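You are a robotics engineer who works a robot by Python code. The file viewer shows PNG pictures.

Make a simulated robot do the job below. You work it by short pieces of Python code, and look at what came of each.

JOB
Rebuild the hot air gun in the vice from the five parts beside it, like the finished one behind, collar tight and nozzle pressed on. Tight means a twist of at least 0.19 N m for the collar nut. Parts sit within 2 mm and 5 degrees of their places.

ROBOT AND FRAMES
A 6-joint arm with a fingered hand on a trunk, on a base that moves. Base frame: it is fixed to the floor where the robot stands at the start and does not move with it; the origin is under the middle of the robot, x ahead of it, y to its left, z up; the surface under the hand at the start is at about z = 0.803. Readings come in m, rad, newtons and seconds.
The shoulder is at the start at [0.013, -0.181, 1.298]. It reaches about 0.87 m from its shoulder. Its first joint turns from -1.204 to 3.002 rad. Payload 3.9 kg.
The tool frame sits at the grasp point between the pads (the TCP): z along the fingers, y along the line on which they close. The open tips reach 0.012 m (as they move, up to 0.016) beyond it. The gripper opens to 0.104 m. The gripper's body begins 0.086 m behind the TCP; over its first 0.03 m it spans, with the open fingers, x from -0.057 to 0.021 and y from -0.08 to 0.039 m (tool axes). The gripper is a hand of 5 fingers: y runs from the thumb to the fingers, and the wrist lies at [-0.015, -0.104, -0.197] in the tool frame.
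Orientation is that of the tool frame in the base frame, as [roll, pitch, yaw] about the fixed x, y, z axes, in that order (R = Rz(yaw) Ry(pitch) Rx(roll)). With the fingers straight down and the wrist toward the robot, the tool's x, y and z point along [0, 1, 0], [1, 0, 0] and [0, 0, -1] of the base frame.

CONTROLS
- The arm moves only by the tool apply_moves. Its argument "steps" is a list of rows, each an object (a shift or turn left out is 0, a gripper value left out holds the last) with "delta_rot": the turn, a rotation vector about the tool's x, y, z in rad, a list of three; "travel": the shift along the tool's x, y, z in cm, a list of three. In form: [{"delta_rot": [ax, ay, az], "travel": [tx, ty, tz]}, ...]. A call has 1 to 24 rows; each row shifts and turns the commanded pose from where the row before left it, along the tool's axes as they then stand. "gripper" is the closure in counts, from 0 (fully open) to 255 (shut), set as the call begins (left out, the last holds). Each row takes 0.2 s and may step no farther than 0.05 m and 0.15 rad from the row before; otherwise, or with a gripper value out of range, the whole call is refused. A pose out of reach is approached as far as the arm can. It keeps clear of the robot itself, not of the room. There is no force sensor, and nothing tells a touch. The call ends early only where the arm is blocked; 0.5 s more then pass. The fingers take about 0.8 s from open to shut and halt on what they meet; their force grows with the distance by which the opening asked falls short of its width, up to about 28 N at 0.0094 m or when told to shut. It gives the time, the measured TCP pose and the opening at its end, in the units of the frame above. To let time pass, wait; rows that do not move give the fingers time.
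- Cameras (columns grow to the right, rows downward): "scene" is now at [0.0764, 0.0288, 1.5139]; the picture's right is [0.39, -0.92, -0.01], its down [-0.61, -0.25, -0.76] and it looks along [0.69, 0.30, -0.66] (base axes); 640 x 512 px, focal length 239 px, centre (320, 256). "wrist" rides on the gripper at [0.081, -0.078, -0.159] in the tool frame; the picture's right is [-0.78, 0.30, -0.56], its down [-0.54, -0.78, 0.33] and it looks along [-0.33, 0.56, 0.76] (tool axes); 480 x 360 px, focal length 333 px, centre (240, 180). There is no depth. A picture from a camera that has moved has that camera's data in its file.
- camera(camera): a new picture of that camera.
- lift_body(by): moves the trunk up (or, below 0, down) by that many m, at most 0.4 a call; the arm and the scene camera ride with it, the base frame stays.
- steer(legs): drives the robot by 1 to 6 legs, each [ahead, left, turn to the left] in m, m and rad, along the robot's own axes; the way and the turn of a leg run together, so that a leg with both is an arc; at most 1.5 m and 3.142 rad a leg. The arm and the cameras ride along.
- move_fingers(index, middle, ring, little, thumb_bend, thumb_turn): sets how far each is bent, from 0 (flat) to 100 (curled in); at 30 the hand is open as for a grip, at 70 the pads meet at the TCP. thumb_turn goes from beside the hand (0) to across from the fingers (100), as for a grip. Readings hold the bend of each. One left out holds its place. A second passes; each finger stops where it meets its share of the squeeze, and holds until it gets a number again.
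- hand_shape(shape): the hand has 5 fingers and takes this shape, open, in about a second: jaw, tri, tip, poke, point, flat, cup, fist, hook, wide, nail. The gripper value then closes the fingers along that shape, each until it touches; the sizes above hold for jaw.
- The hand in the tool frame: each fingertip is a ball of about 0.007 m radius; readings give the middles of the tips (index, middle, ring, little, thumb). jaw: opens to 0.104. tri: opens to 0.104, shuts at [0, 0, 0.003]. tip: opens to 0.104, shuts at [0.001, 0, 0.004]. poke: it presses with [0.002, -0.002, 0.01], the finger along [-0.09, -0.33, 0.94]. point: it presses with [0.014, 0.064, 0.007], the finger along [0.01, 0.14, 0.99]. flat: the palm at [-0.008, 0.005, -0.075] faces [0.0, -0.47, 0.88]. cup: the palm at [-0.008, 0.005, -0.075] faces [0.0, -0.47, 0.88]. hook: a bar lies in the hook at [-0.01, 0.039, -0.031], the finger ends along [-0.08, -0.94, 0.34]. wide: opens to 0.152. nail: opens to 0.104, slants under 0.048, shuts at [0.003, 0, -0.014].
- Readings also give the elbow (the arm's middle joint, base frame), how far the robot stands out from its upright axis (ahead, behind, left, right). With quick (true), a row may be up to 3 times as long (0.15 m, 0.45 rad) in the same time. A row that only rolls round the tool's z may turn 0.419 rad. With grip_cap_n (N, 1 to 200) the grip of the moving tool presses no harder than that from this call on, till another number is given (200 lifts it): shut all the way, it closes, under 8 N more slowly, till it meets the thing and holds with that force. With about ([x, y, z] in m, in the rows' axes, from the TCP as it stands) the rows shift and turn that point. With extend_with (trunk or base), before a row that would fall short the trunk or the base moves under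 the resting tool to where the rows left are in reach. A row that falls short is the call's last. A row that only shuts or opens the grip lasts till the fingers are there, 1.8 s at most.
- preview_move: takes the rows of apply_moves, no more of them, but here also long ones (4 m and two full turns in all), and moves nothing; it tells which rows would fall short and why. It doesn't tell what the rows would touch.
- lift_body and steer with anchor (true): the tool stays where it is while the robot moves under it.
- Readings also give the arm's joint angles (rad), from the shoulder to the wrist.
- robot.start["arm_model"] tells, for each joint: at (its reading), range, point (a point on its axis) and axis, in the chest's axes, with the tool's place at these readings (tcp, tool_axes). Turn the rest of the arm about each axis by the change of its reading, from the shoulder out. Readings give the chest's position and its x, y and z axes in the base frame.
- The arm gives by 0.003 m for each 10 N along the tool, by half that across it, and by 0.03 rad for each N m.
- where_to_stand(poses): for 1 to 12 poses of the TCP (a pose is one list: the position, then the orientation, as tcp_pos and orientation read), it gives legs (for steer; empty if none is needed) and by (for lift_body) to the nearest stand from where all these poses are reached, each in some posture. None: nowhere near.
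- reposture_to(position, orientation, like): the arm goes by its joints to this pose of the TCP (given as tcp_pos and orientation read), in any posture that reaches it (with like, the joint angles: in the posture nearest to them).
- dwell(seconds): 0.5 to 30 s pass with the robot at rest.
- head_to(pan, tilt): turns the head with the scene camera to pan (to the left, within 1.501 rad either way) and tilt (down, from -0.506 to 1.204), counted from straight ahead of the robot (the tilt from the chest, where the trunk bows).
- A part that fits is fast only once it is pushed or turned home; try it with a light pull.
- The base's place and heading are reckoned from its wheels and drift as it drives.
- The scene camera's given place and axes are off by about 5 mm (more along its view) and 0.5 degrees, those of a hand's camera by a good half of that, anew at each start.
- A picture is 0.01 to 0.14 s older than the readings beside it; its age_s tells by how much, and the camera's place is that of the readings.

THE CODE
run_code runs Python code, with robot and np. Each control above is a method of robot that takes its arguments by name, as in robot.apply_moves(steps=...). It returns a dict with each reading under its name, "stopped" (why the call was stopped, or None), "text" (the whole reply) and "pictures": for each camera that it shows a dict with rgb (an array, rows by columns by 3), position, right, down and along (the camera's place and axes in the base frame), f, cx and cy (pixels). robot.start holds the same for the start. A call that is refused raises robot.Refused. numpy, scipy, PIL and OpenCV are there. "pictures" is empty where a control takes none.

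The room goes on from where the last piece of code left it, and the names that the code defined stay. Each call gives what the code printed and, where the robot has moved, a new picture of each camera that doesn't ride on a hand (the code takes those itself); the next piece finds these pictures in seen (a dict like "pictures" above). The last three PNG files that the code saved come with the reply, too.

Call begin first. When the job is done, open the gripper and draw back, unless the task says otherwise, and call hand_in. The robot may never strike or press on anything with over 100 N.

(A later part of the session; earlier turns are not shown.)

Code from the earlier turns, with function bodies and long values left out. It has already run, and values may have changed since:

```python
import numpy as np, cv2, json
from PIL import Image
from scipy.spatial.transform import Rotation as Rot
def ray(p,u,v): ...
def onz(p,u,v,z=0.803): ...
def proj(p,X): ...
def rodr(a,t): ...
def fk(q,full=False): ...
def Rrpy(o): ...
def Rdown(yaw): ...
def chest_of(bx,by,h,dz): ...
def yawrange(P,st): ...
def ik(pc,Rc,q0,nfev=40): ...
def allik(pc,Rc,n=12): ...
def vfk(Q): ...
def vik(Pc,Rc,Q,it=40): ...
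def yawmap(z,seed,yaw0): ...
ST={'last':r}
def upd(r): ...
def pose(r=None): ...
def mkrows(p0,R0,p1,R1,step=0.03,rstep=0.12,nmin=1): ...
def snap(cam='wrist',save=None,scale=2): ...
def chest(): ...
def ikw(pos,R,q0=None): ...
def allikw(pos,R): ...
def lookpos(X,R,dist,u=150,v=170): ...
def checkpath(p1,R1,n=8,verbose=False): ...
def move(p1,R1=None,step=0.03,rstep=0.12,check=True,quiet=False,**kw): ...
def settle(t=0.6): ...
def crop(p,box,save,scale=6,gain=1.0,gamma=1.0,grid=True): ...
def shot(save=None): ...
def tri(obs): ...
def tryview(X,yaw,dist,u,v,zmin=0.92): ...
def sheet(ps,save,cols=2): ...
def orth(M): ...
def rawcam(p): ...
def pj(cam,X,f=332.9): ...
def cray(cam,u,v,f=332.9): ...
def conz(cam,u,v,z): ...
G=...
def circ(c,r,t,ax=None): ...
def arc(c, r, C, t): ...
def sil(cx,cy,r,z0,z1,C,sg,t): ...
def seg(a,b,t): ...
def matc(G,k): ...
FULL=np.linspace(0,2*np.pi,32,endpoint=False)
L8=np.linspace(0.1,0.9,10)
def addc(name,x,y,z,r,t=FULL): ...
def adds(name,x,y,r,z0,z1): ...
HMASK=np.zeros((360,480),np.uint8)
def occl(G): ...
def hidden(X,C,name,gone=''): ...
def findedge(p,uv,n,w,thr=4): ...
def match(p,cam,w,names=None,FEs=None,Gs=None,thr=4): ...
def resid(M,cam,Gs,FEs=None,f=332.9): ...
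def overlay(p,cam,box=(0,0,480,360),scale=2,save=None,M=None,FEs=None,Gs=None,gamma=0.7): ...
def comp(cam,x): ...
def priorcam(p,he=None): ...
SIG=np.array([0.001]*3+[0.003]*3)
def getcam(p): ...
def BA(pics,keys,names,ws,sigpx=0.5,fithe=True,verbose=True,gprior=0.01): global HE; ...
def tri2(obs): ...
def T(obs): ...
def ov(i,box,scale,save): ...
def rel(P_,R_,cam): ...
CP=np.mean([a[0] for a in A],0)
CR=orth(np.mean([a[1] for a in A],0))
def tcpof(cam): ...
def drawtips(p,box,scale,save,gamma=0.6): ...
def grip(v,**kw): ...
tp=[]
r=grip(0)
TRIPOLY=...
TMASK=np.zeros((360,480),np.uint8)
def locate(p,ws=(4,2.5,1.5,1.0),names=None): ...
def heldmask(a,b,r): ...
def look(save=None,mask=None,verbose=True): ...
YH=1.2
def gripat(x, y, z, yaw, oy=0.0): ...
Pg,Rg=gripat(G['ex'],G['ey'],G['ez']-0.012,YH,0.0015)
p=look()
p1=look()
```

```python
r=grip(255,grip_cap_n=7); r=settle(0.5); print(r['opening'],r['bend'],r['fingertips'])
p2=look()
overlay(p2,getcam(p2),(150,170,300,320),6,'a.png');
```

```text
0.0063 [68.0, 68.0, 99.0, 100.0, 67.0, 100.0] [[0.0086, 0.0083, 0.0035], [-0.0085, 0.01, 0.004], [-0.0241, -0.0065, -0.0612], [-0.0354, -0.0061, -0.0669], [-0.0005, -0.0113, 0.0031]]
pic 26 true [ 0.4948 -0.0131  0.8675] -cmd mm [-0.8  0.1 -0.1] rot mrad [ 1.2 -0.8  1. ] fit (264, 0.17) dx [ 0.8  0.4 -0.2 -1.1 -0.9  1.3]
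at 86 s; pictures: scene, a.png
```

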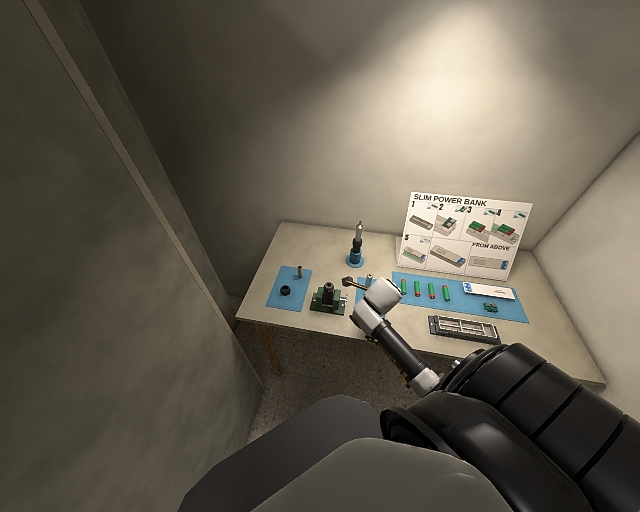

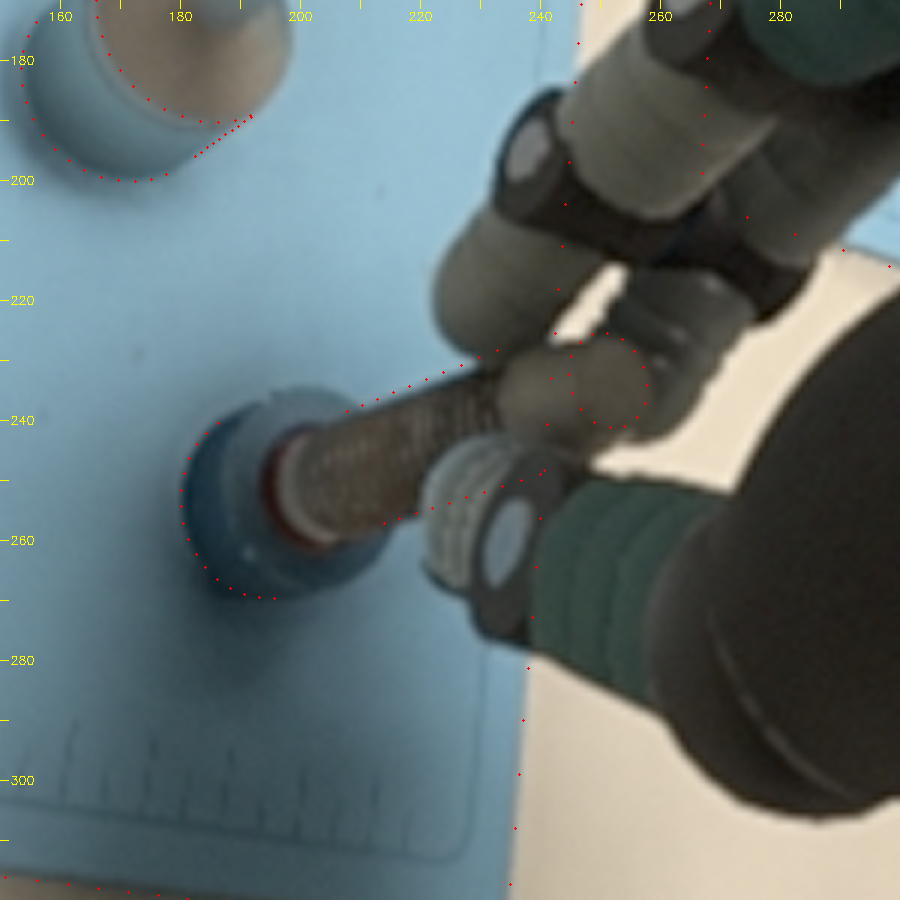

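```python
move(Pg+[0,0,0.008],step=0.004,quiet=True); pa=look()
ST['gone']='e'
move(Pg+[0,0,0.035],step=0.006); hm=heldmask([0,0,-0.01],[0,0,0.07],0.01); pb=look(mask=hm)
print(ST['last']['fingertips'])
crop(pa,(150,190,280,300),'a.png',7,gamma=0.7);crop(pb,(130,190,280,300),'b.png',7,gamma=0.7);
```

```text
pic 27 true [ 0.4947 -0.0135  0.8767] -cmd mm [-0.9 -0.3  1.1] rot mrad [ 1.9 -0.6  1.1] fit (273, 0.16) dx [-0.3  0.3  0.3 -0.  -0.5  0.5]
at [ 0.4955 -0.0121  0.9024] err mm [-0.1  1.1 -0.2] rot err [ 0.0022 -0.0026  0.003 ] q [-0.218, 0.449, 0.0, 1.977, -0.145, -1.442, 1.136] open 0.0045
pic 28 true [ 0.4947 -0.013   0.9025] -cmd mm [-0.9  0.2 -0.1] rot mrad [ 2.2 -1.1  1.2] fit (269, 0.13) dx [-0.1  0.  -0.1  0.3 -0.6  0.2]
[[0.0086, 0.0083, 0.0035], [-0.0085, 0.01, 0.004], [-0.0254, -0.0048, -0.0648], [-0.0371, -0.0046, -0.0709], [-0.0005, -0.0113, 0.0031]]
at 89 s; pictures: scene, a.png, b.png
```

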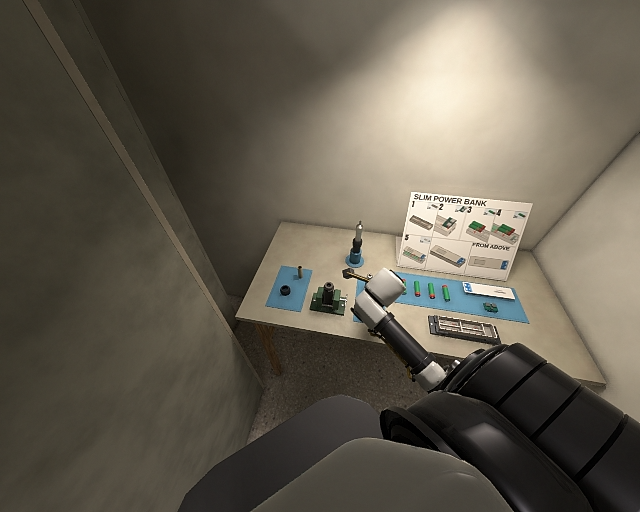

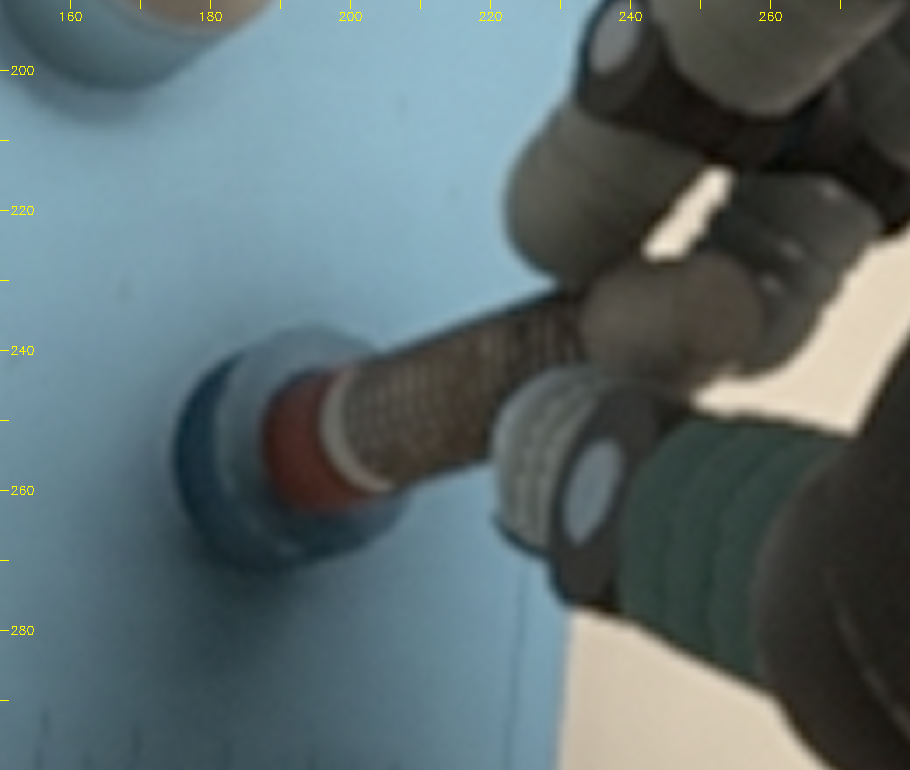

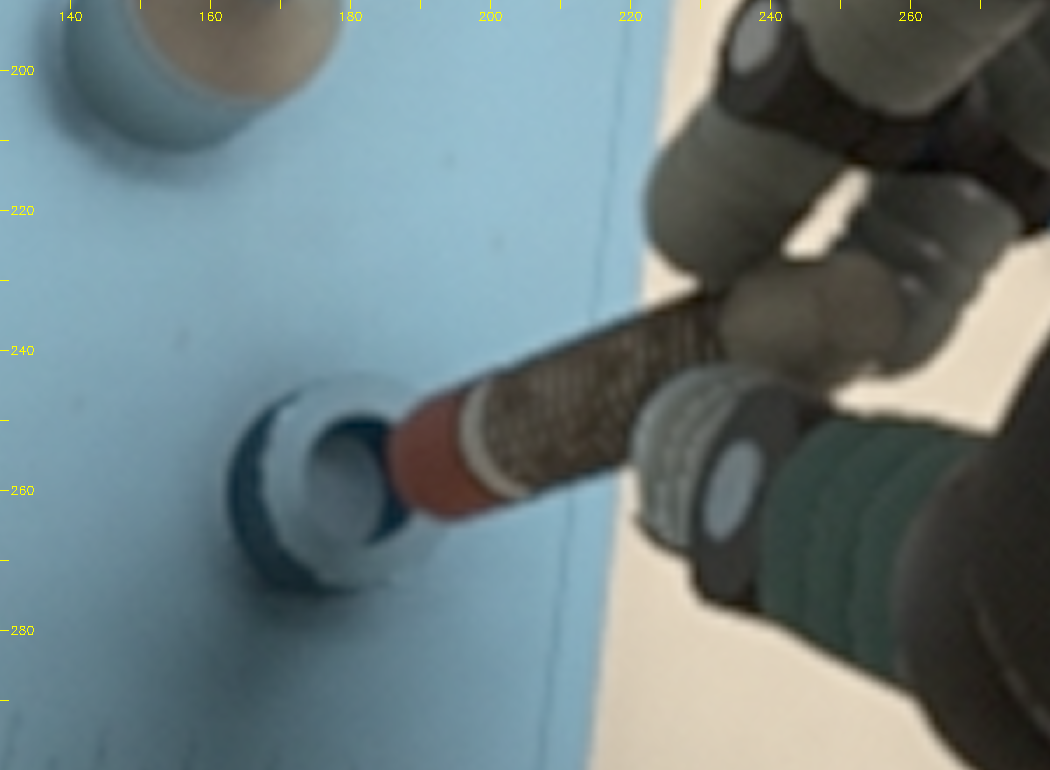

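```python
def axframe(H):
    a=np.array([H['ax'],H['ay'],1.0]); a/=np.linalg.norm(a)   # pointing top -> bottom in tool frame
    return np.array([H['gx'],H['gy'],H['gz']]),a   # g: point on axis at the top end
def h_arc(H,C,s_,r,t):
    g,a=axframe(H); c=g+a*s_; e1=(C-c)-a*((C-c)@a); e1/=np.linalg.norm(e1); e2=np.cross(a,e1)
    return c+r*(np.outer(np.cos(t),e1)+np.outer(np.sin(t),e2))
def h_sil(H,C,s0,s1,r,sg,t):
    g,a=axframe(H); e1=(C-g)-a*((C-g)@a); d=np.linalg.norm(e1); e1/=d; e2=np.cross(a,e1); an=sg*np.arccos(r/d)
    return g+np.outer(s0+(s1-s0)*t,a)+r*(np.cos(an)*e1+np.sin(an)*e2)
NOMASK=np.zeros((360,480),np.uint8)
def fitheld(p,H,HF,sig,ws=(3,2,1.5,1.0),cam=None,mask=NOMASK,H0=None):
    cam=cam or (CP,CR); H=dict(H); H0=dict(H0 or H); keys=list(sig); q=dict(p); q['mask']=mask; q['gone']=''
    for w in ws:
        M=match(q,cam,w,None,HF,H)
        for it in range(3):
            r0=resid(M,cam,H,HF); J=np.zeros((len(r0),len(keys)))
            for a,k in enumerate(keys):
                H2=dict(H);H2[k]+=1e-5; J[:,a]=(resid(M,cam,H2,HF)-r0)/1e-5
            wt=1/(1+(r0/max(0.4,w/3))**2)/0.3**2/2; S=np.array([sig[k] for k in keys])
            A=J.T@(J*wt[:,None])+np.diag(1/S**2); g=J.T@(wt*r0)+np.array([H[k]-H0[k] for k in keys])/S**2
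            d=-np.linalg.solve(A,g)
            for a,k in enumerate(keys): H[k]+=d[a]
    sd=np.sqrt(np.diag(np.linalg.inv(A)))
    print({k:(round(float(H[k])*1000,2),round(float(sd[a])*1000,2)) for a,k in enumerate(keys)},'n',len(r0),'med',np.median(np.abs(r0)).round(2))
    return H,M
g0=p2['RT'].T@(np.array([G['ex'],G['ey'],G['ez']])-p2['P']); a0=p2['RT'].T@np.array([0,0,-1.]); print(g0,a0)
He=dict(gx=g0[0],gy=g0[1],gz=g0[2],ax=a0[0],ay=a0[1],L=0.072,rb=0.007,r=0.0065,rt=0.0046,s1=0.059)
HFe={'bot':(lambda H,C,t:h_arc(H,C,H['L'],H['rb'],t),np.linspace(-1.3,1.3,16)),
     'ring':(lambda H,C,t:h_arc(H,C,H['s1'],H['r'],t),np.linspace(-1.2,1.2,12)),
     'top':(lambda H,C,t:h_arc(H,C,0,H['rt'],t),np.linspace(2.0,4.3,10)),
     'sa':(lambda H,C,t:h_sil(H,C,0.022,0.055,H['r'],1,t),L8),'sb':(lambda H,C,t:h_sil(H,C,0.022,0.055,H['r'],-1,t),L8),
     'sc':(lambda H,C,t:h_sil(H,C,0.061,0.069,H['rb'],1,t),L8[::2]),'sd':(lambda H,C,t:h_sil(H,C,0.061,0.069,H['rb'],-1,t),L8[::2])}
sigE=dict(gx=0.0007,gy=0.0007,gz=0.0005,ax=0.015,ay=0.015,L=0.002,rb=0.001,r=0.0005,s1=0.003)
He1,M=fitheld(pb,He,HFe,sigE)
overlay(pb,(CP,CR),(170,210,270,280),10,'a.png',M,HFe,He1);
g,a=axframe(He1); print(g+a*He1['L'], g0+a0*He1['L'])
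```

```text
[ 0.00017543  0.00229092 -0.00859879] [-1.43038379e-03 -3.33257572e-04  9.99998921e-01]
{'gx': (-0.14, 0.28), 'gy': (2.12, 0.28), 'gz': (-8.67, 0.43), 'ax': (-4.78, 7.49), 'ay': (-12.0, 7.56), 'L': (73.37, 1.33), 'rb': (6.79, 0.1), 'r': (6.58, 0.08), 's1': (57.7, 0.99)} n 62 med 0.15
[-0.00048962  0.00124412  0.06469506] [7.04802467e-05 2.26646357e-03 6.47739875e-02]
at 89 s; pictures: a.png
```

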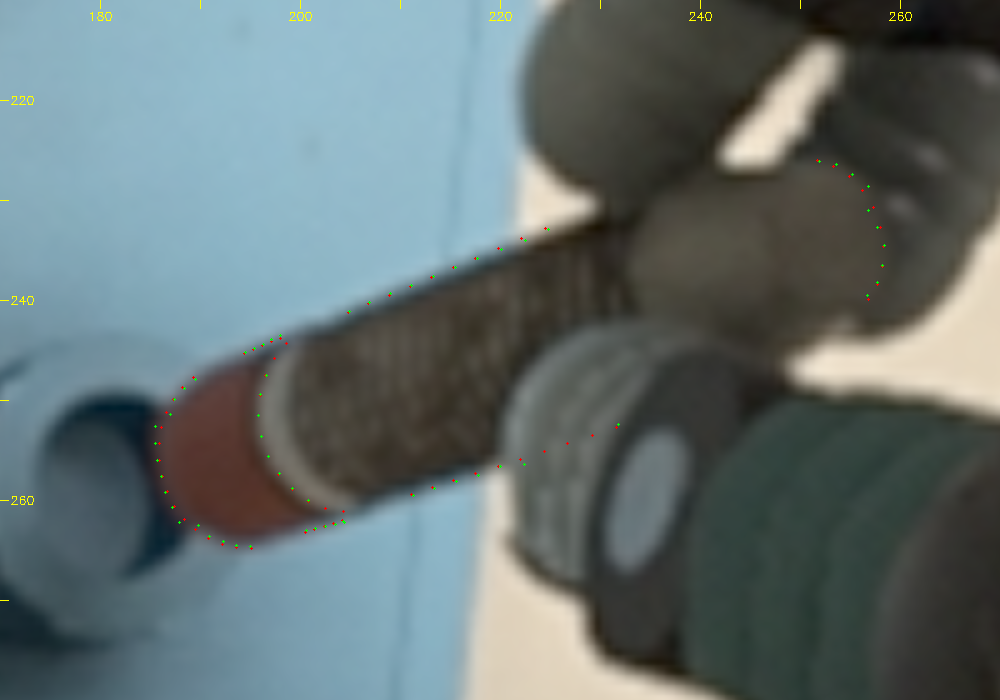

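```python
He['L']=0.0725; sigE['L']=0.0005
He1,M=fitheld(pb,He,HFe,sigE)
def placepose(H,L,X,yaw):
    g,a=axframe(H); R=Rdown(yaw); v=R@a; ax=np.cross(v,[0,0,-1.]); 
    R=Rot.from_rotvec(ax).as_matrix()@R
    return np.array(X)-R@(g+a*L),R
def bottom(p,H,L):
    g,a=axframe(H); return p['P']+p['RT']@(g+a*L),p['RT']@a
HAND=lambda z:np.array([G['hx'],G['hy'],z])
move([0.50,0.0,0.96],quiet=True)
move([0.51,0.06,1.015],Rdown(1.5),quiet=True)
YP=1.9
Pt,Rt=placepose(He1,He1['L'],HAND(G['hz']+0.025),YP); move(Pt,Rt)
pc=look(mask=hm); He2,M=fitheld(pc,He1,HFe,sigE,H0=He)
print(bottom(pc,He2,He2['L']),HAND(G['hz']))
Pt,Rt=placepose(He2,He2['L'],HAND(G['hz']+0.006),YP); move(Pt,Rt,step=0.01)
pc=look(mask=hm); He2,M=fitheld(pc,He1,HFe,sigE,H0=He)
print(bottom(pc,He2,He2['L']),HAND(G['hz']))
overlay(pc,getcam(pc),(140,200,270,310),8,'a.png',pc['M'],gamma=0.6);
```

```text
{'gx': (-0.13, 0.28), 'gy': (2.11, 0.28), 'gz': (-8.69, 0.43), 'ax': (-0.73, 4.03), 'ay': (-15.71, 4.14), 'L': (72.65, 0.48), 'rb': (6.75, 0.1), 'r': (6.56, 0.08), 's1': (57.17, 0.51)} n 62 med 0.15
at [0.5158 0.1509 1.0118] err mm [-0.6  0.8  0.8] rot err [0.0005 0.0024 0.003 ] q [0.188, 0.168, 0.0, 2.063, -0.012, -1.614, 0.284] open 0.0043
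pic 29 true [0.5166 0.1501 1.0102] -cmd mm [ 0.2  0.  -0.8] rot mrad [-0.8  1.5  2.2] fit (239, 0.12) dx [ 0.6 -0.3 -0.4  1.9  0.2  1.5]
{'gx': (0.13, 0.28), 'gy': (2.07, 0.27), 'gz': (-8.56, 0.43), 'ax': (-11.93, 4.09), 'ay': (-17.32, 4.15), 'L': (72.59, 0.48), 'rb': (6.72, 0.1), 'r': (6.59, 0.08), 's1': (57.27, 0.53)} n 61 med 0.09
(array([0.51845509, 0.1500358 , 0.9462014 ]), array([ 6.24210378e-04, -1.19144803e-02, -9.99928825e-01])) [0.51830192 0.15060559 0.9221142 ]
at [0.5168 0.1506 0.9918] err mm [ 0.3  0.6 -0.3] rot err [-0.0008  0.0026  0.0039] q [0.154, 0.166, 0.0, 2.035, -0.009, -1.55, 0.297] open 0.0058
pic 30 true [0.5165 0.1505 0.9917] -cmd mm [-0.   0.6 -0.4] rot mrad [-2.5  1.8  2.3] fit (220, 0.1) dx [ 0.2 -0.6  1.   1.   1.1  0.1]
{'gx': (0.14, 0.28), 'gy': (2.0, 0.27), 'gz': (-8.51, 0.43), 'ax': (-10.21, 3.99), 'ay': (-11.76, 4.0), 'L': (72.53, 0.48), 'rb': (7.02, 0.1), 'r': (6.56, 0.08), 's1': (57.96, 0.51)} n 61 med 0.1
(array([0.51845415, 0.15127469, 0.92774934]), array([ 2.90317035e-03,  9.29258690e-04, -9.99995354e-01])) [0.51830192 0.15060559 0.9221142 ]
at 95 s; pictures: scene, a.png
```

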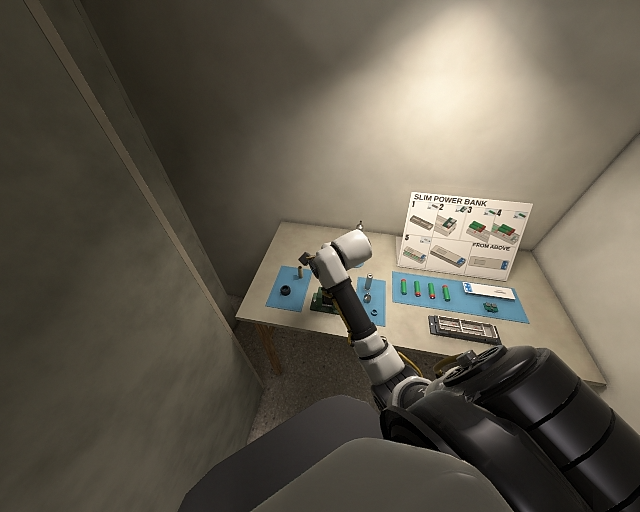

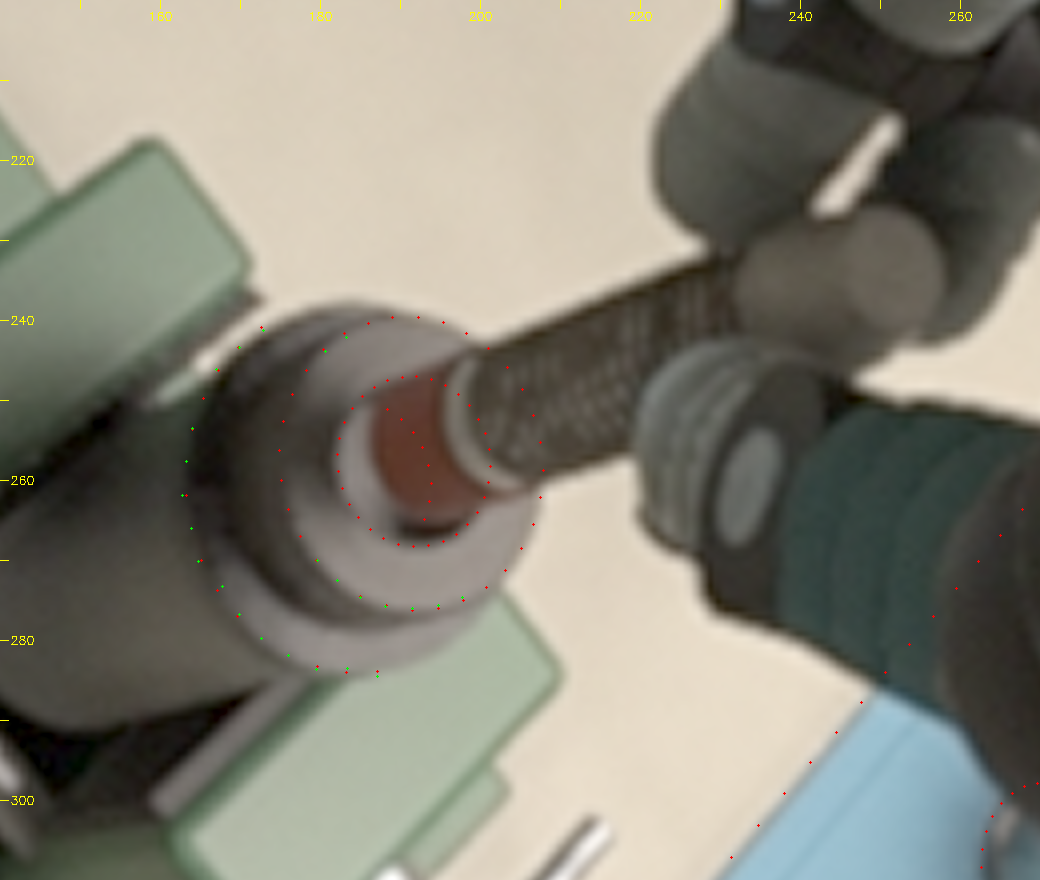

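```python
def nudge(d,**kw): return move(ST['cmd'][0]+np.array(d),quiet=True,check=False,**kw)
def rep(H0,HF,sig,mask,Lk='L'):
    p=look(mask=mask); H,M=fitheld(p,H0,HF,sig); b,a=bottom(p,H,H[Lk])
    print('  bottom-handle mm',((b-HAND(G['hz']))*1000).round(2),'axis',a.round(4),'tips',[ST['last']['fingertips'][i] for i in(0,1,4)])
    return p,H
sigE2=dict(gx=0.001,gy=0.001,gz=0.001,ax=0.02,ay=0.02)
nudge([-0.0001,-0.0005,-0.004],step=0.002); pd,H_=rep(He2,HFe,sigE2,hm)
nudge([0,0,-0.005],step=0.002); 
HFe2={k:v for k,v in HFe.items() if k not in('bot','sc','sd')}
pe,H_=rep(He2,HFe2,sigE2,hm)
crop(pd,(150,210,270,300),'a.png',8,gamma=0.6);crop(pe,(150,210,270,300),'b.png',8,gamma=0.6);
```

```text
pic 31 true [0.5163 0.1498 0.9878] -cmd mm [-0.1  0.4 -0.3] rot mrad [-2.8  1.6  1.9] fit (216, 0.1) dx [ 0.3  0.5 -0.3 -0.7 -0.2 -0. ]
{'gx': (0.21, 0.41), 'gy': (1.97, 0.42), 'gz': (-8.59, 0.7), 'ax': (-11.85, 3.36), 'ay': (-10.9, 3.63)} n 55 med 0.09
  bottom-handle mm [ 0.04 -0.11  1.82] axis [ 4.5e-03 -7.0e-04 -1.0e+00] tips [[0.0086, 0.0083, 0.0035], [-0.0075, 0.0104, 0.0048], [0.0002, -0.0111, 0.0023]]
pic 32 true [0.5169 0.1495 0.983 ] -cmd mm [ 0.5  0.  -0.1] rot mrad [-3.   2.5  1.9] fit (215, 0.08) dx [-0.5  0.5  0.5 -0.8 -0.1  0.4]
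{'gx': (0.19, 0.43), 'gy': (1.99, 0.44), 'gz': (-8.43, 0.72), 'ax': (-12.97, 4.44), 'ay': (-8.19, 4.48)} n 36 med 0.07
  bottom-handle mm [ 0.78 -0.49 -3.14] axis [ 0.0065 -0.001  -1.    ] tips [[0.0086, 0.0083, 0.0035], [-0.0075, 0.0104, 0.0048], [0.0002, -0.0111, 0.0023]]
at 98 s; pictures: scene, a.png, b.png
```

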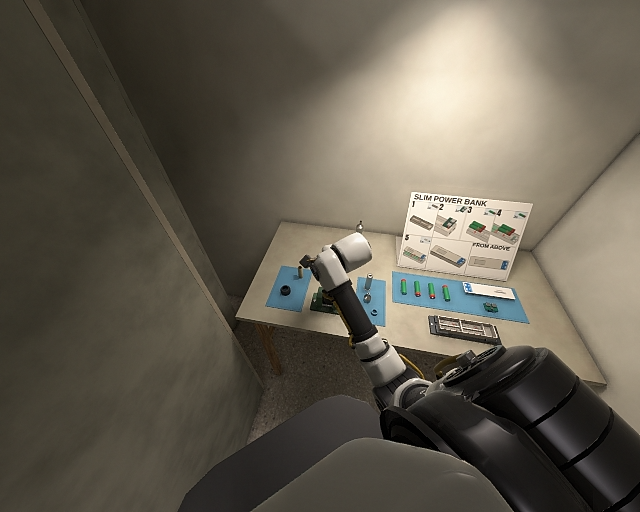

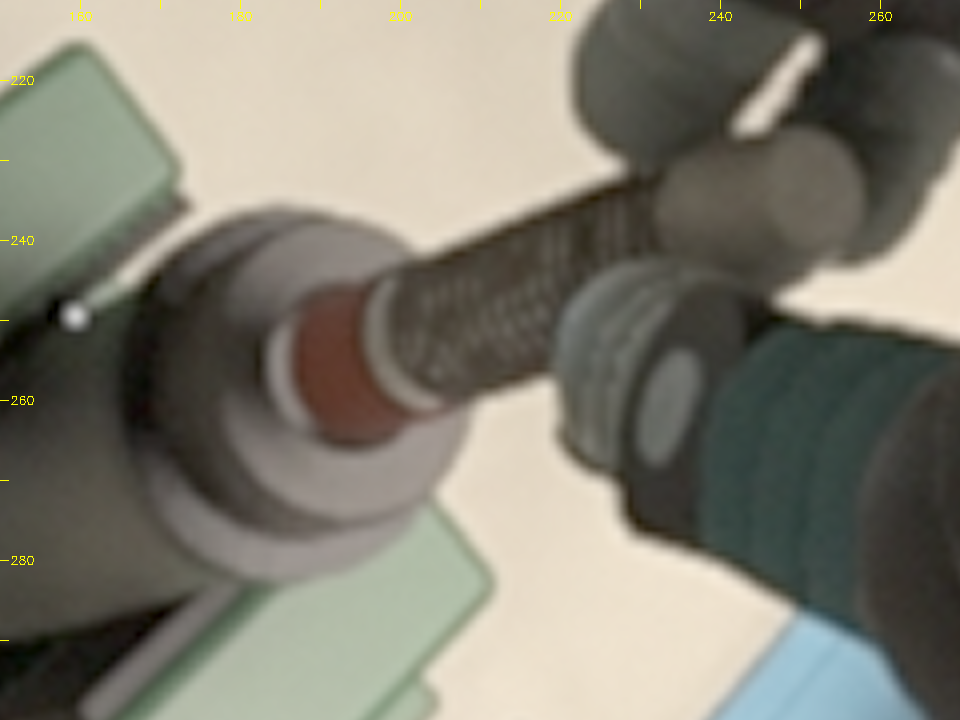

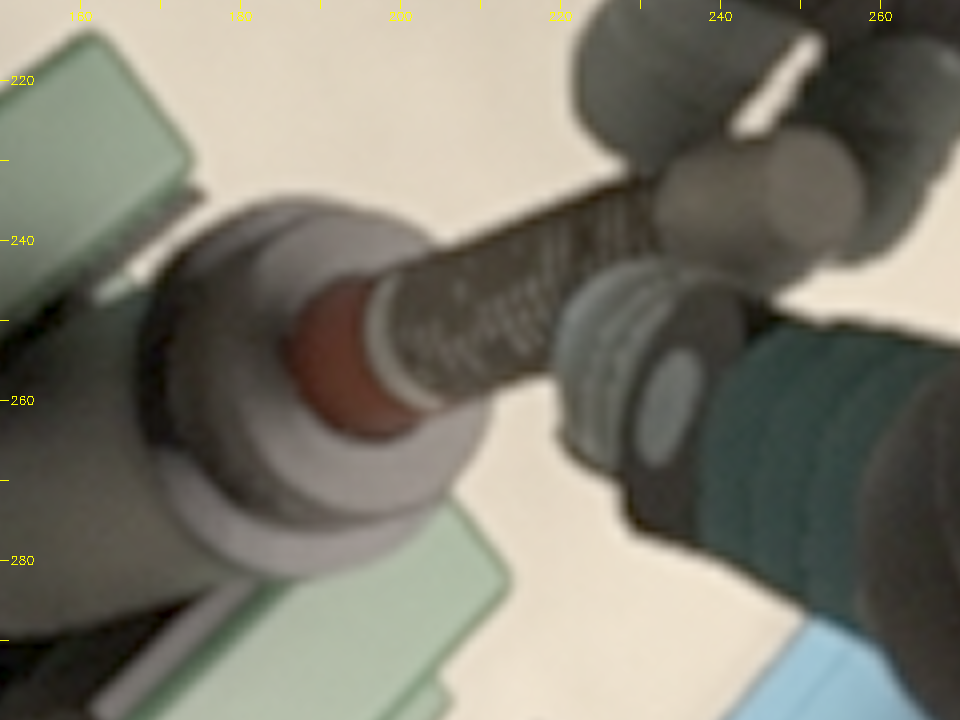

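```python
out=[]
for k in range(4):
    nudge([-0.0001,0.0001,-0.003],step=0.0015); pe,H_=rep(He2,HFe2,sigE2,hm); out.append(crop(pe,(160,215,270,295),None,5,gamma=0.6))
Image.fromarray(np.vstack([np.hstack(out[:2]),np.hstack(out[2:])])).save('a.png')
```

```text
pic 33 true [0.5166 0.1496 0.9799] -cmd mm [ 0.3  0.  -0.2] rot mrad [-2.7  1.8  1.6] fit (214, 0.1) dx [-0.1  0.1  0.7 -0.1  0.1 -1.8]
{'gx': (0.22, 0.43), 'gy': (1.98, 0.44), 'gz': (-8.25, 0.72), 'ax': (-23.7, 4.34), 'ay': (-1.39, 4.4)} n 36 med 0.09
  bottom-handle mm [ 1.28 -0.91 -6.48] axis [ 0.0171 -0.0086 -0.9998] tips [[0.0086, 0.0083, 0.0035], [-0.0075, 0.0104, 0.0048], [0.0002, -0.0111, 0.0023]]
pic 34 true [0.5166 0.15   0.9768] -cmd mm [ 0.4  0.3 -0.3] rot mrad [-3.1  1.3  2. ] fit (214, 0.08) dx [ 0.4  0.   0.4  0.5  0.6 -0. ]
{'gx': (0.27, 0.43), 'gy': (1.93, 0.44), 'gz': (-8.25, 0.72), 'ax': (-26.99, 4.28), 'ay': (-0.18, 4.41)} n 38 med 0.09
  bottom-handle mm [ 1.39 -0.69 -9.52] axis [ 0.0198 -0.0118 -0.9997] tips [[0.0086, 0.0083, 0.0035], [-0.0075, 0.0104, 0.0048], [0.0002, -0.0111, 0.0023]]
pic 35 true [0.5166 0.1503 0.9747] -cmd mm [0.5 0.6 0.6] rot mrad [-3.5  2.3  1.3] fit (216, 0.1) dx [-0.4  0.2 -0.2  1.5 -0.6 -0.5]
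{'gx': (0.39, 0.43), 'gy': (1.87, 0.44), 'gz': (-8.29, 0.73), 'ax': (-32.57, 4.26), 'ay': (-0.24, 4.34)} n 38 med 0.12
  bottom-handle mm [  1.39  -0.66 -11.59] axis [ 0.0206 -0.0175 -0.9996] tips [[0.0086, 0.0083, 0.0035], [-0.0075, 0.0104, 0.0048], [0.0002, -0.0111, 0.0023]]
pic 36 true [0.5166 0.1495 0.9716] -cmd mm [ 0.6 -0.3  0.5] rot mrad [-1.9  1.6  1.9] fit (210, 0.1) dx [-0.3  0.2  0.1  0.1  1.3 -0.2]
{'gx': (0.22, 0.44), 'gy': (1.96, 0.44), 'gz': (-8.33, 0.73), 'ax': (-23.63, 4.26), 'ay': (2.21, 4.35)} n 37 med 0.1
  bottom-handle mm [  1.52  -0.85 -14.67] axis [ 0.0207 -0.0066 -0.9998] tips [[0.0086, 0.0083, 0.0035], [-0.0075, 0.0104, 0.0048], [0.0002, -0.0111, 0.0023]]
at 104 s; pictures: scene, a.png
```

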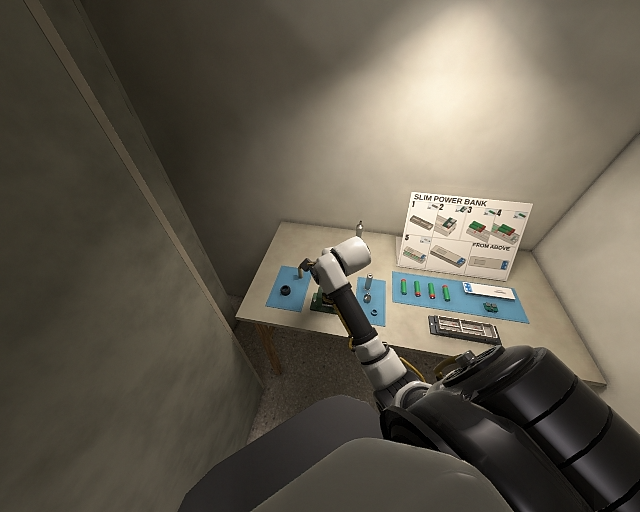

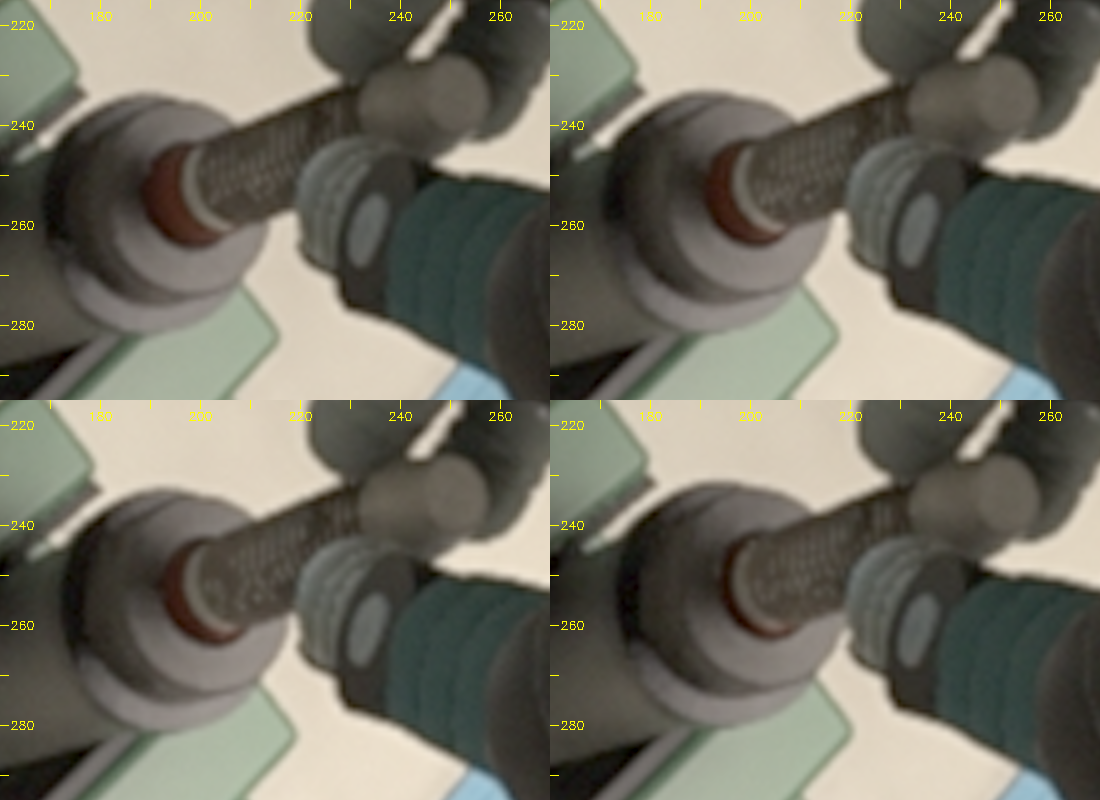

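```python
grip(255,grip_cap_n=14); out=[]
for k in range(2):
    nudge([0,0,-0.002],step=0.001); pe,H_=rep(He2,HFe2,sigE2,hm); out.append(crop(pe,(160,215,270,295),None,5,gamma=0.6))
Image.fromarray(np.hstack(out)).save('a.png')
```

```text
pic 37 true [0.5175 0.1492 0.9714] -cmd mm [ 1.5 -0.7  2.3] rot mrad [-2.4 -2.7  1.3] fit (211, 0.08) dx [-0.2  0.4 -0.3 -0.2 -0.3  0.9]
{'gx': (0.43, 0.43), 'gy': (2.5, 0.44), 'gz': (-8.68, 0.72), 'ax': (-19.35, 4.43), 'ay': (-15.96, 4.44)} n 39 med 0.16
  bottom-handle mm [  1.76  -1.   -14.47] axis [ 0.0064 -0.0089 -0.9999] tips [[0.0087, 0.0084, 0.0045], [-0.0076, 0.0101, 0.0039], [0.0011, -0.0107, 0.0033]]
pic 38 true [0.5176 0.1492 0.9711] -cmd mm [ 1.6 -0.7  4. ] rot mrad [-0.7 -6.3  1.2] fit (212, 0.09) dx [-0.3  0.  -0.4  0.8 -0.9 -0.6]
{'gx': (0.37, 0.43), 'gy': (2.58, 0.45), 'gz': (-8.8, 0.72), 'ax': (-20.36, 4.41), 'ay': (-20.61, 4.46)} n 39 med 0.14
  bottom-handle mm [  1.86  -1.07 -14.7 ] axis [ 0.0059 -0.0097 -0.9999] tips [[0.0091, 0.008, 0.0044], [-0.0076, 0.0101, 0.0039], [0.0011, -0.0107, 0.0033]]
at 107 s; pictures: scene, a.png
```

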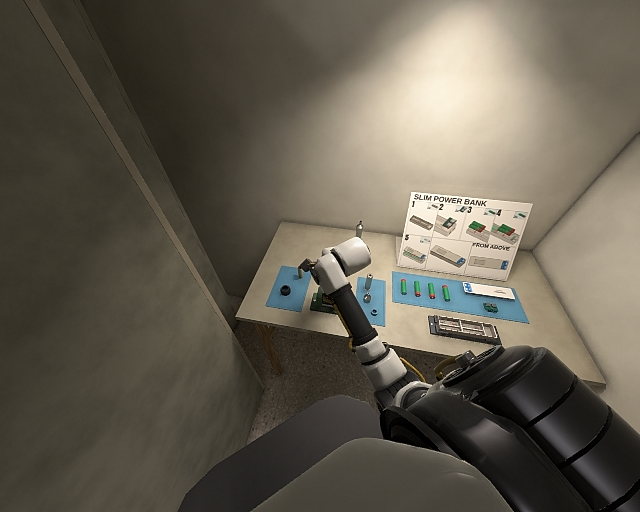

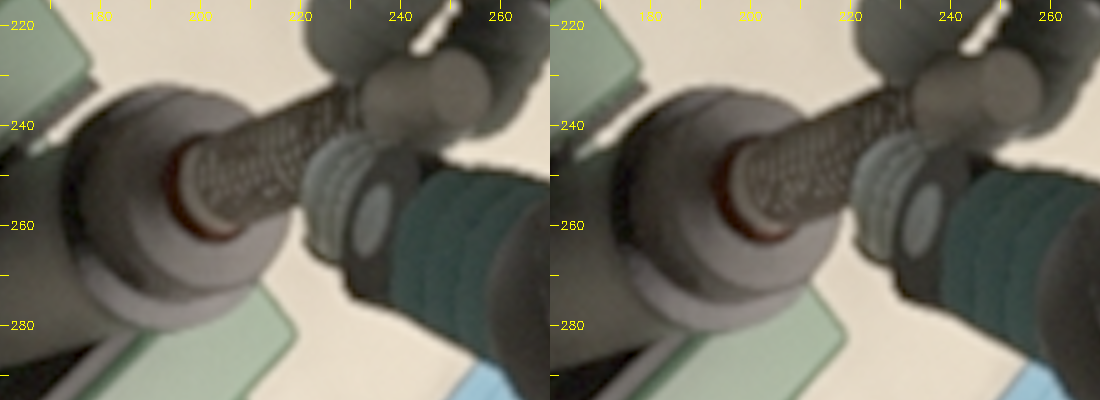

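```python
nudge([0,0,0.004],step=0.002); grip(255,grip_cap_n=5); out=[]
pe,H_=rep(He2,HFe2,sigE2,hm); out.append(crop(pe,(160,215,270,295),None,5,gamma=0.6))
nudge([0,0,0.002],step=0.001); pe,H_=rep(He2,HFe2,sigE2,hm); out.append(crop(pe,(160,215,270,295),None,5,gamma=0.6))
Image.fromarray(np.hstack(out)).save('a.png')
```

```text
pic 39 true [0.5171 0.1497 0.9719] -cmd mm [ 1.2 -0.1  0.8] rot mrad [-3.3  2.2  2.1] fit (210, 0.1) dx [-0.5 -0.3  0.5  1.7 -0.8 -0.2]
{'gx': (0.05, 0.44), 'gy': (2.33, 0.45), 'gz': (-9.05, 0.72), 'ax': (-20.68, 4.36), 'ay': (-12.09, 4.42)} n 37 med 0.12
  bottom-handle mm [  1.34  -0.92 -13.63] axis [ 0.0056 -0.0098 -0.9999] tips [[0.0088, 0.0081, 0.0035], [-0.0086, 0.0106, 0.0045], [0.0011, -0.0105, 0.0027]]
pic 40 true [0.5165 0.1493 0.9724] -cmd mm [ 0.5 -0.5 -0.7] rot mrad [-3.2  4.   2.1] fit (213, 0.09) dx [-0.6 -0.1  1.1  0.2 -1.2 -1.5]
{'gx': (0.45, 0.43), 'gy': (2.8, 0.45), 'gz': (-8.8, 0.72), 'ax': (-24.02, 4.36), 'ay': (-9.12, 4.46)} n 38 med 0.13
  bottom-handle mm [  1.15  -0.91 -13.38] axis [ 0.0077 -0.012  -0.9999] tips [[0.0086, 0.01, 0.0046], [-0.0086, 0.0103, 0.0043], [0.0008, -0.0104, 0.0036]]
at 110 s; pictures: scene, a.png
```

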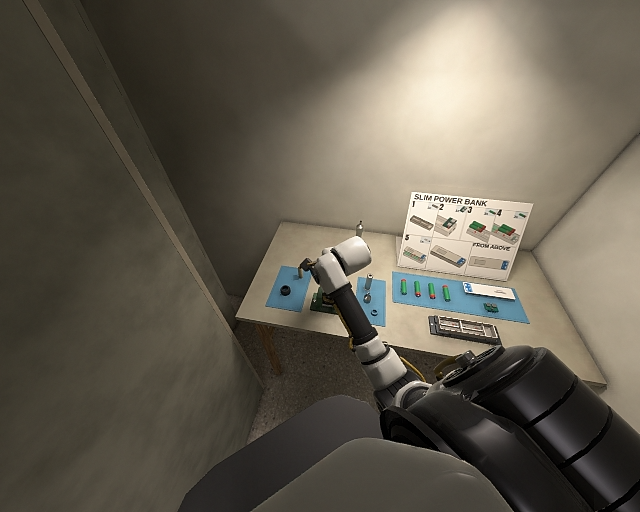

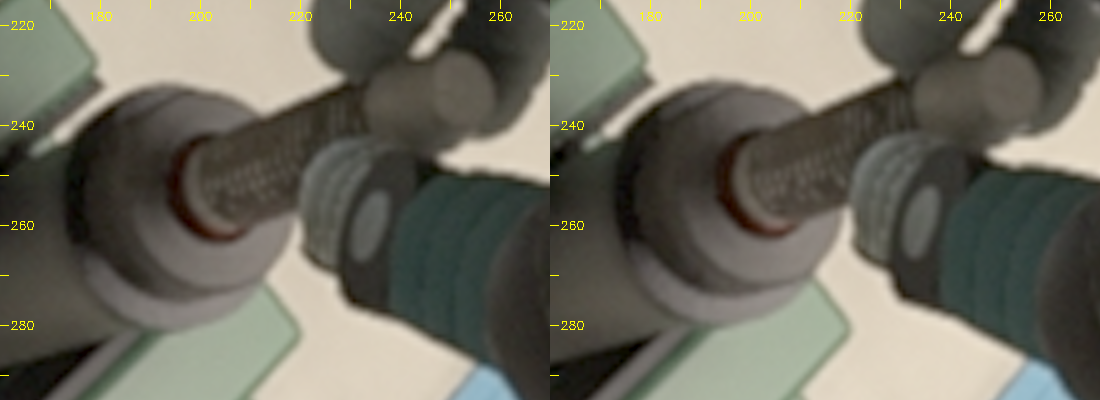

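```python
out=[]
nudge([0,0,0.0012],step=0.001); pe,H_=rep(He2,HFe2,sigE2,hm); out.append(crop(pe,(160,215,270,295),None,5,gamma=0.6))
nudge([0,0,-0.0032],step=0.001); pe,H_=rep(He2,HFe2,sigE2,hm); out.append(crop(pe,(160,215,270,295),None,5,gamma=0.6))
Image.fromarray(np.hstack(out)).save('a.png')
```

```text
pic 41 true [0.5167 0.1496 0.9727] -cmd mm [ 0.7 -0.3 -1.6] rot mrad [-3.9  3.6  1.7] fit (212, 0.1) dx [-0.6 -0.2  1.1  0.1 -1.  -1.6]
{'gx': (0.36, 0.43), 'gy': (2.49, 0.44), 'gz': (-8.61, 0.72), 'ax': (-22.6, 4.34), 'ay': (-9.51, 4.47)} n 38 med 0.11
  bottom-handle mm [  1.12  -0.82 -13.31] axis [ 0.0072 -0.0115 -0.9999] tips [[0.0086, 0.01, 0.0046], [-0.0086, 0.0103, 0.0043], [0.001, -0.0101, 0.0029]]
pic 42 true [0.5172 0.1498 0.9721] -cmd mm [ 1.2 -0.   1. ] rot mrad [-2.7  2.1  1.9] fit (209, 0.07) dx [-0.4  0.1  0.6  0.2 -0.4  0.1]
{'gx': (-0.01, 0.44), 'gy': (2.16, 0.45), 'gz': (-9.04, 0.73), 'ax': (-21.14, 4.45), 'ay': (-10.75, 4.42)} n 36 med 0.13
  bottom-handle mm [  1.32  -0.88 -13.49] axis [ 0.0071 -0.0093 -0.9999] tips [[0.0096, 0.009, 0.004], [-0.0086, 0.0103, 0.0043], [0.0003, -0.0104, 0.0023]]
at 112 s; pictures: scene, a.png
```

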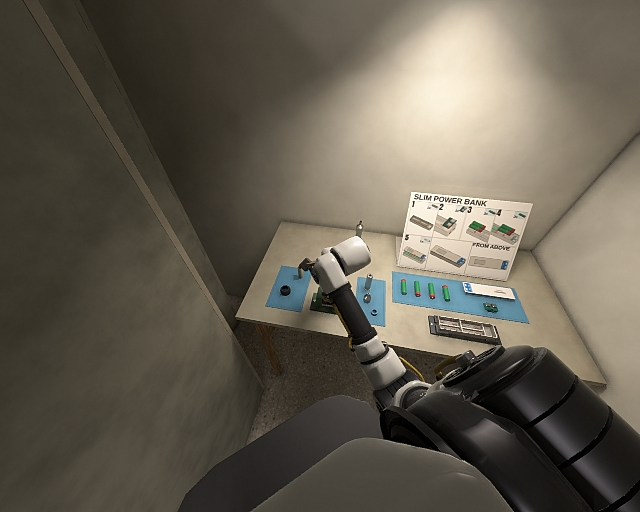

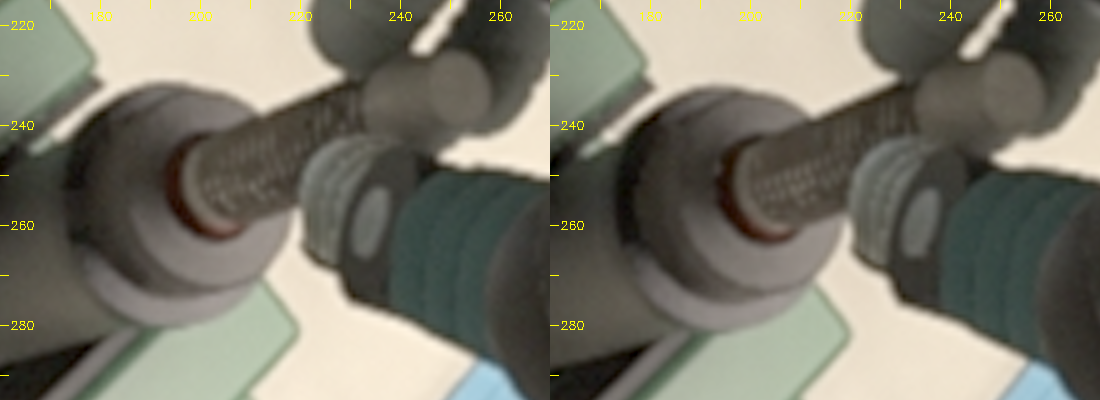

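```python
grip(190); grip(150)
move([0.5165,0.150,1.01],Rdown(1.9),step=0.01,quiet=True)
EP=[look()]
for yaw,dx in((1.3,(-0.02,-0.02)),(2.5,(0.02,-0.025)),(3.0,(0.035,-0.01))):
    move([0.5183+dx[0],0.15+dx[1],1.01],Rdown(yaw),quiet=True); EP.append(look())
def fitworld(pics,H,HF,sig,ws=(3,2,1.2,1.0),mask=None):
    H=dict(H);H0=dict(H);keys=list(sig)
    for w in ws:
        Ms=[]
        for p in pics:
            q=dict(p); q['gone']=''; q['mask']=p.get('mask2',HMASK if p['id']<19 else TMASK) if mask is None else mask
            Ms.append(match(q,getcam(p),w,None,HF,H))
        f=lambda H:np.concatenate([resid(M,getcam(p),H,HF) for p,M in zip(pics,Ms)])
        for it in range(3):
            r0=f(H); J=np.zeros((len(r0),len(keys)))
            for a,k in enumerate(keys):
                H2=dict(H);H2[k]+=1e-5; J[:,a]=(f(H2)-r0)/1e-5
            wt=1/(1+(r0/max(0.4,w/3))**2)/0.3**2/2; S=np.array([sig[k] for k in keys])
            A=J.T@(J*wt[:,None])+np.diag(1/S**2); g=J.T@(wt*r0)+np.array([H[k]-H0[k] for k in keys])/S**2
            d=-np.linalg.solve(A,g)
            for a,k in enumerate(keys): H[k]+=d[a]
    sd=np.sqrt(np.diag(np.linalg.inv(A)))
    print({k:(round(float(H[k])*1000,2),round(float(sd[a])*1000,2)) for a,k in enumerate(keys)},'n',len(r0),'med',np.median(np.abs(r0)).round(2))
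    return H,Ms
# world model: g = top centre, axis pointing up => s negative goes down
W=dict(gx=G['hx'],gy=G['hy'],gz=0.980,ax=0.,ay=0.,r=0.0065,rt=0.0046,s1=-0.057)
WF={'top':(lambda H,C,t:h_arc(H,C,0,H['rt'],t),FULL),'sa':(lambda H,C,t:h_sil(H,C,-0.012,-0.05,H['r'],1,t),L8),'sb':(lambda H,C,t:h_sil(H,C,-0.012,-0.05,H['r'],-1,t),L8),'ring':(lambda H,C,t:h_arc(H,C,H['s1'],H['r'],t),np.linspace(-1.2,1.2,12))}
W1,Ms=fitworld(EP,W,WF,dict(gx=.002,gy=.002,gz=.003,ax=.03,ay=.03,r=.001,rt=.001,s1=.002),mask=NOMASK)
o=[overlay(p,getcam(p),(110,170,260,290),4,None,M,WF,W1) for p,M in zip(EP,Ms)]
Image.fromarray(np.vstack([np.hstack(o[:2]),np.hstack(o[2:])])).save('a.png')
S_=dict(x=G['ex'],y=G['ey'],z=0.815,r=0.0073,zb=0.805)
SF={'top':(lambda H,C,t:arc([H['x'],H['y'],H['z']],H['r'],C,t),np.linspace(-2.2,2.2,24)),'bot':(lambda H,C,t:arc([H['x'],H['y'],H['zb']],H['r'],C,t),np.pi+np.linspace(-.9,.9,10))}
S1,Ms=fitworld([pb],S_,SF,dict(z=.003,r=.001,zb=.003),mask=NOMASK,ws=(2,1.5,1)); overlay(pb,getcam(pb),(150,230,210,290),12,'b.png',Ms[0],SF,S1);
```

```text
pic 43 true [0.5176 0.1505 1.0098] -cmd mm [ 1.1  0.5 -0.2] rot mrad [-1.4 -3.5  1. ] fit (265, 0.12) dx [-0.2  0.1  0.   0.5  0.   0.9]
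pic 44 true [0.4979 0.1294 1.0112] -cmd mm [-0.4 -0.6  1.2] rot mrad [-1.  -1.6  0.1] fit (237, 0.16) dx [-0.3 -0.  -0.5  0.7 -0.2 -0.2]
pic 45 true [0.5393 0.125  1.0099] -cmd mm [ 1.   0.  -0.1] rot mrad [-1.1  2.2  1.1] fit (274, 0.14) dx [ 0.3  0.1  0.2 -0.9  0.4 -0.5]
pic 46 true [0.5546 0.1417 1.0099] -cmd mm [ 1.3  1.7 -0.1] rot mrad [-3.5  2.2  5. ] fit (149, 0.15) dx [-0.1  0.3 -0.2  1.  -0.1  0.4]
{'gx': (518.29, 0.07), 'gy': (150.7, 0.04), 'gz': (982.5, 0.12), 'ax': (-0.79, 2.36), 'ay': (2.52, 1.48), 'r': (6.63, 0.04), 'rt': (4.31, 0.03), 's1': (-56.9, 0.3)} n 229 med 0.17
{'z': (815.71, 0.31), 'r': (7.25, 0.09), 'zb': (804.91, 0.36)} n 31 med 0.12
at 128 s; pictures: scene, a.png, b.png
```

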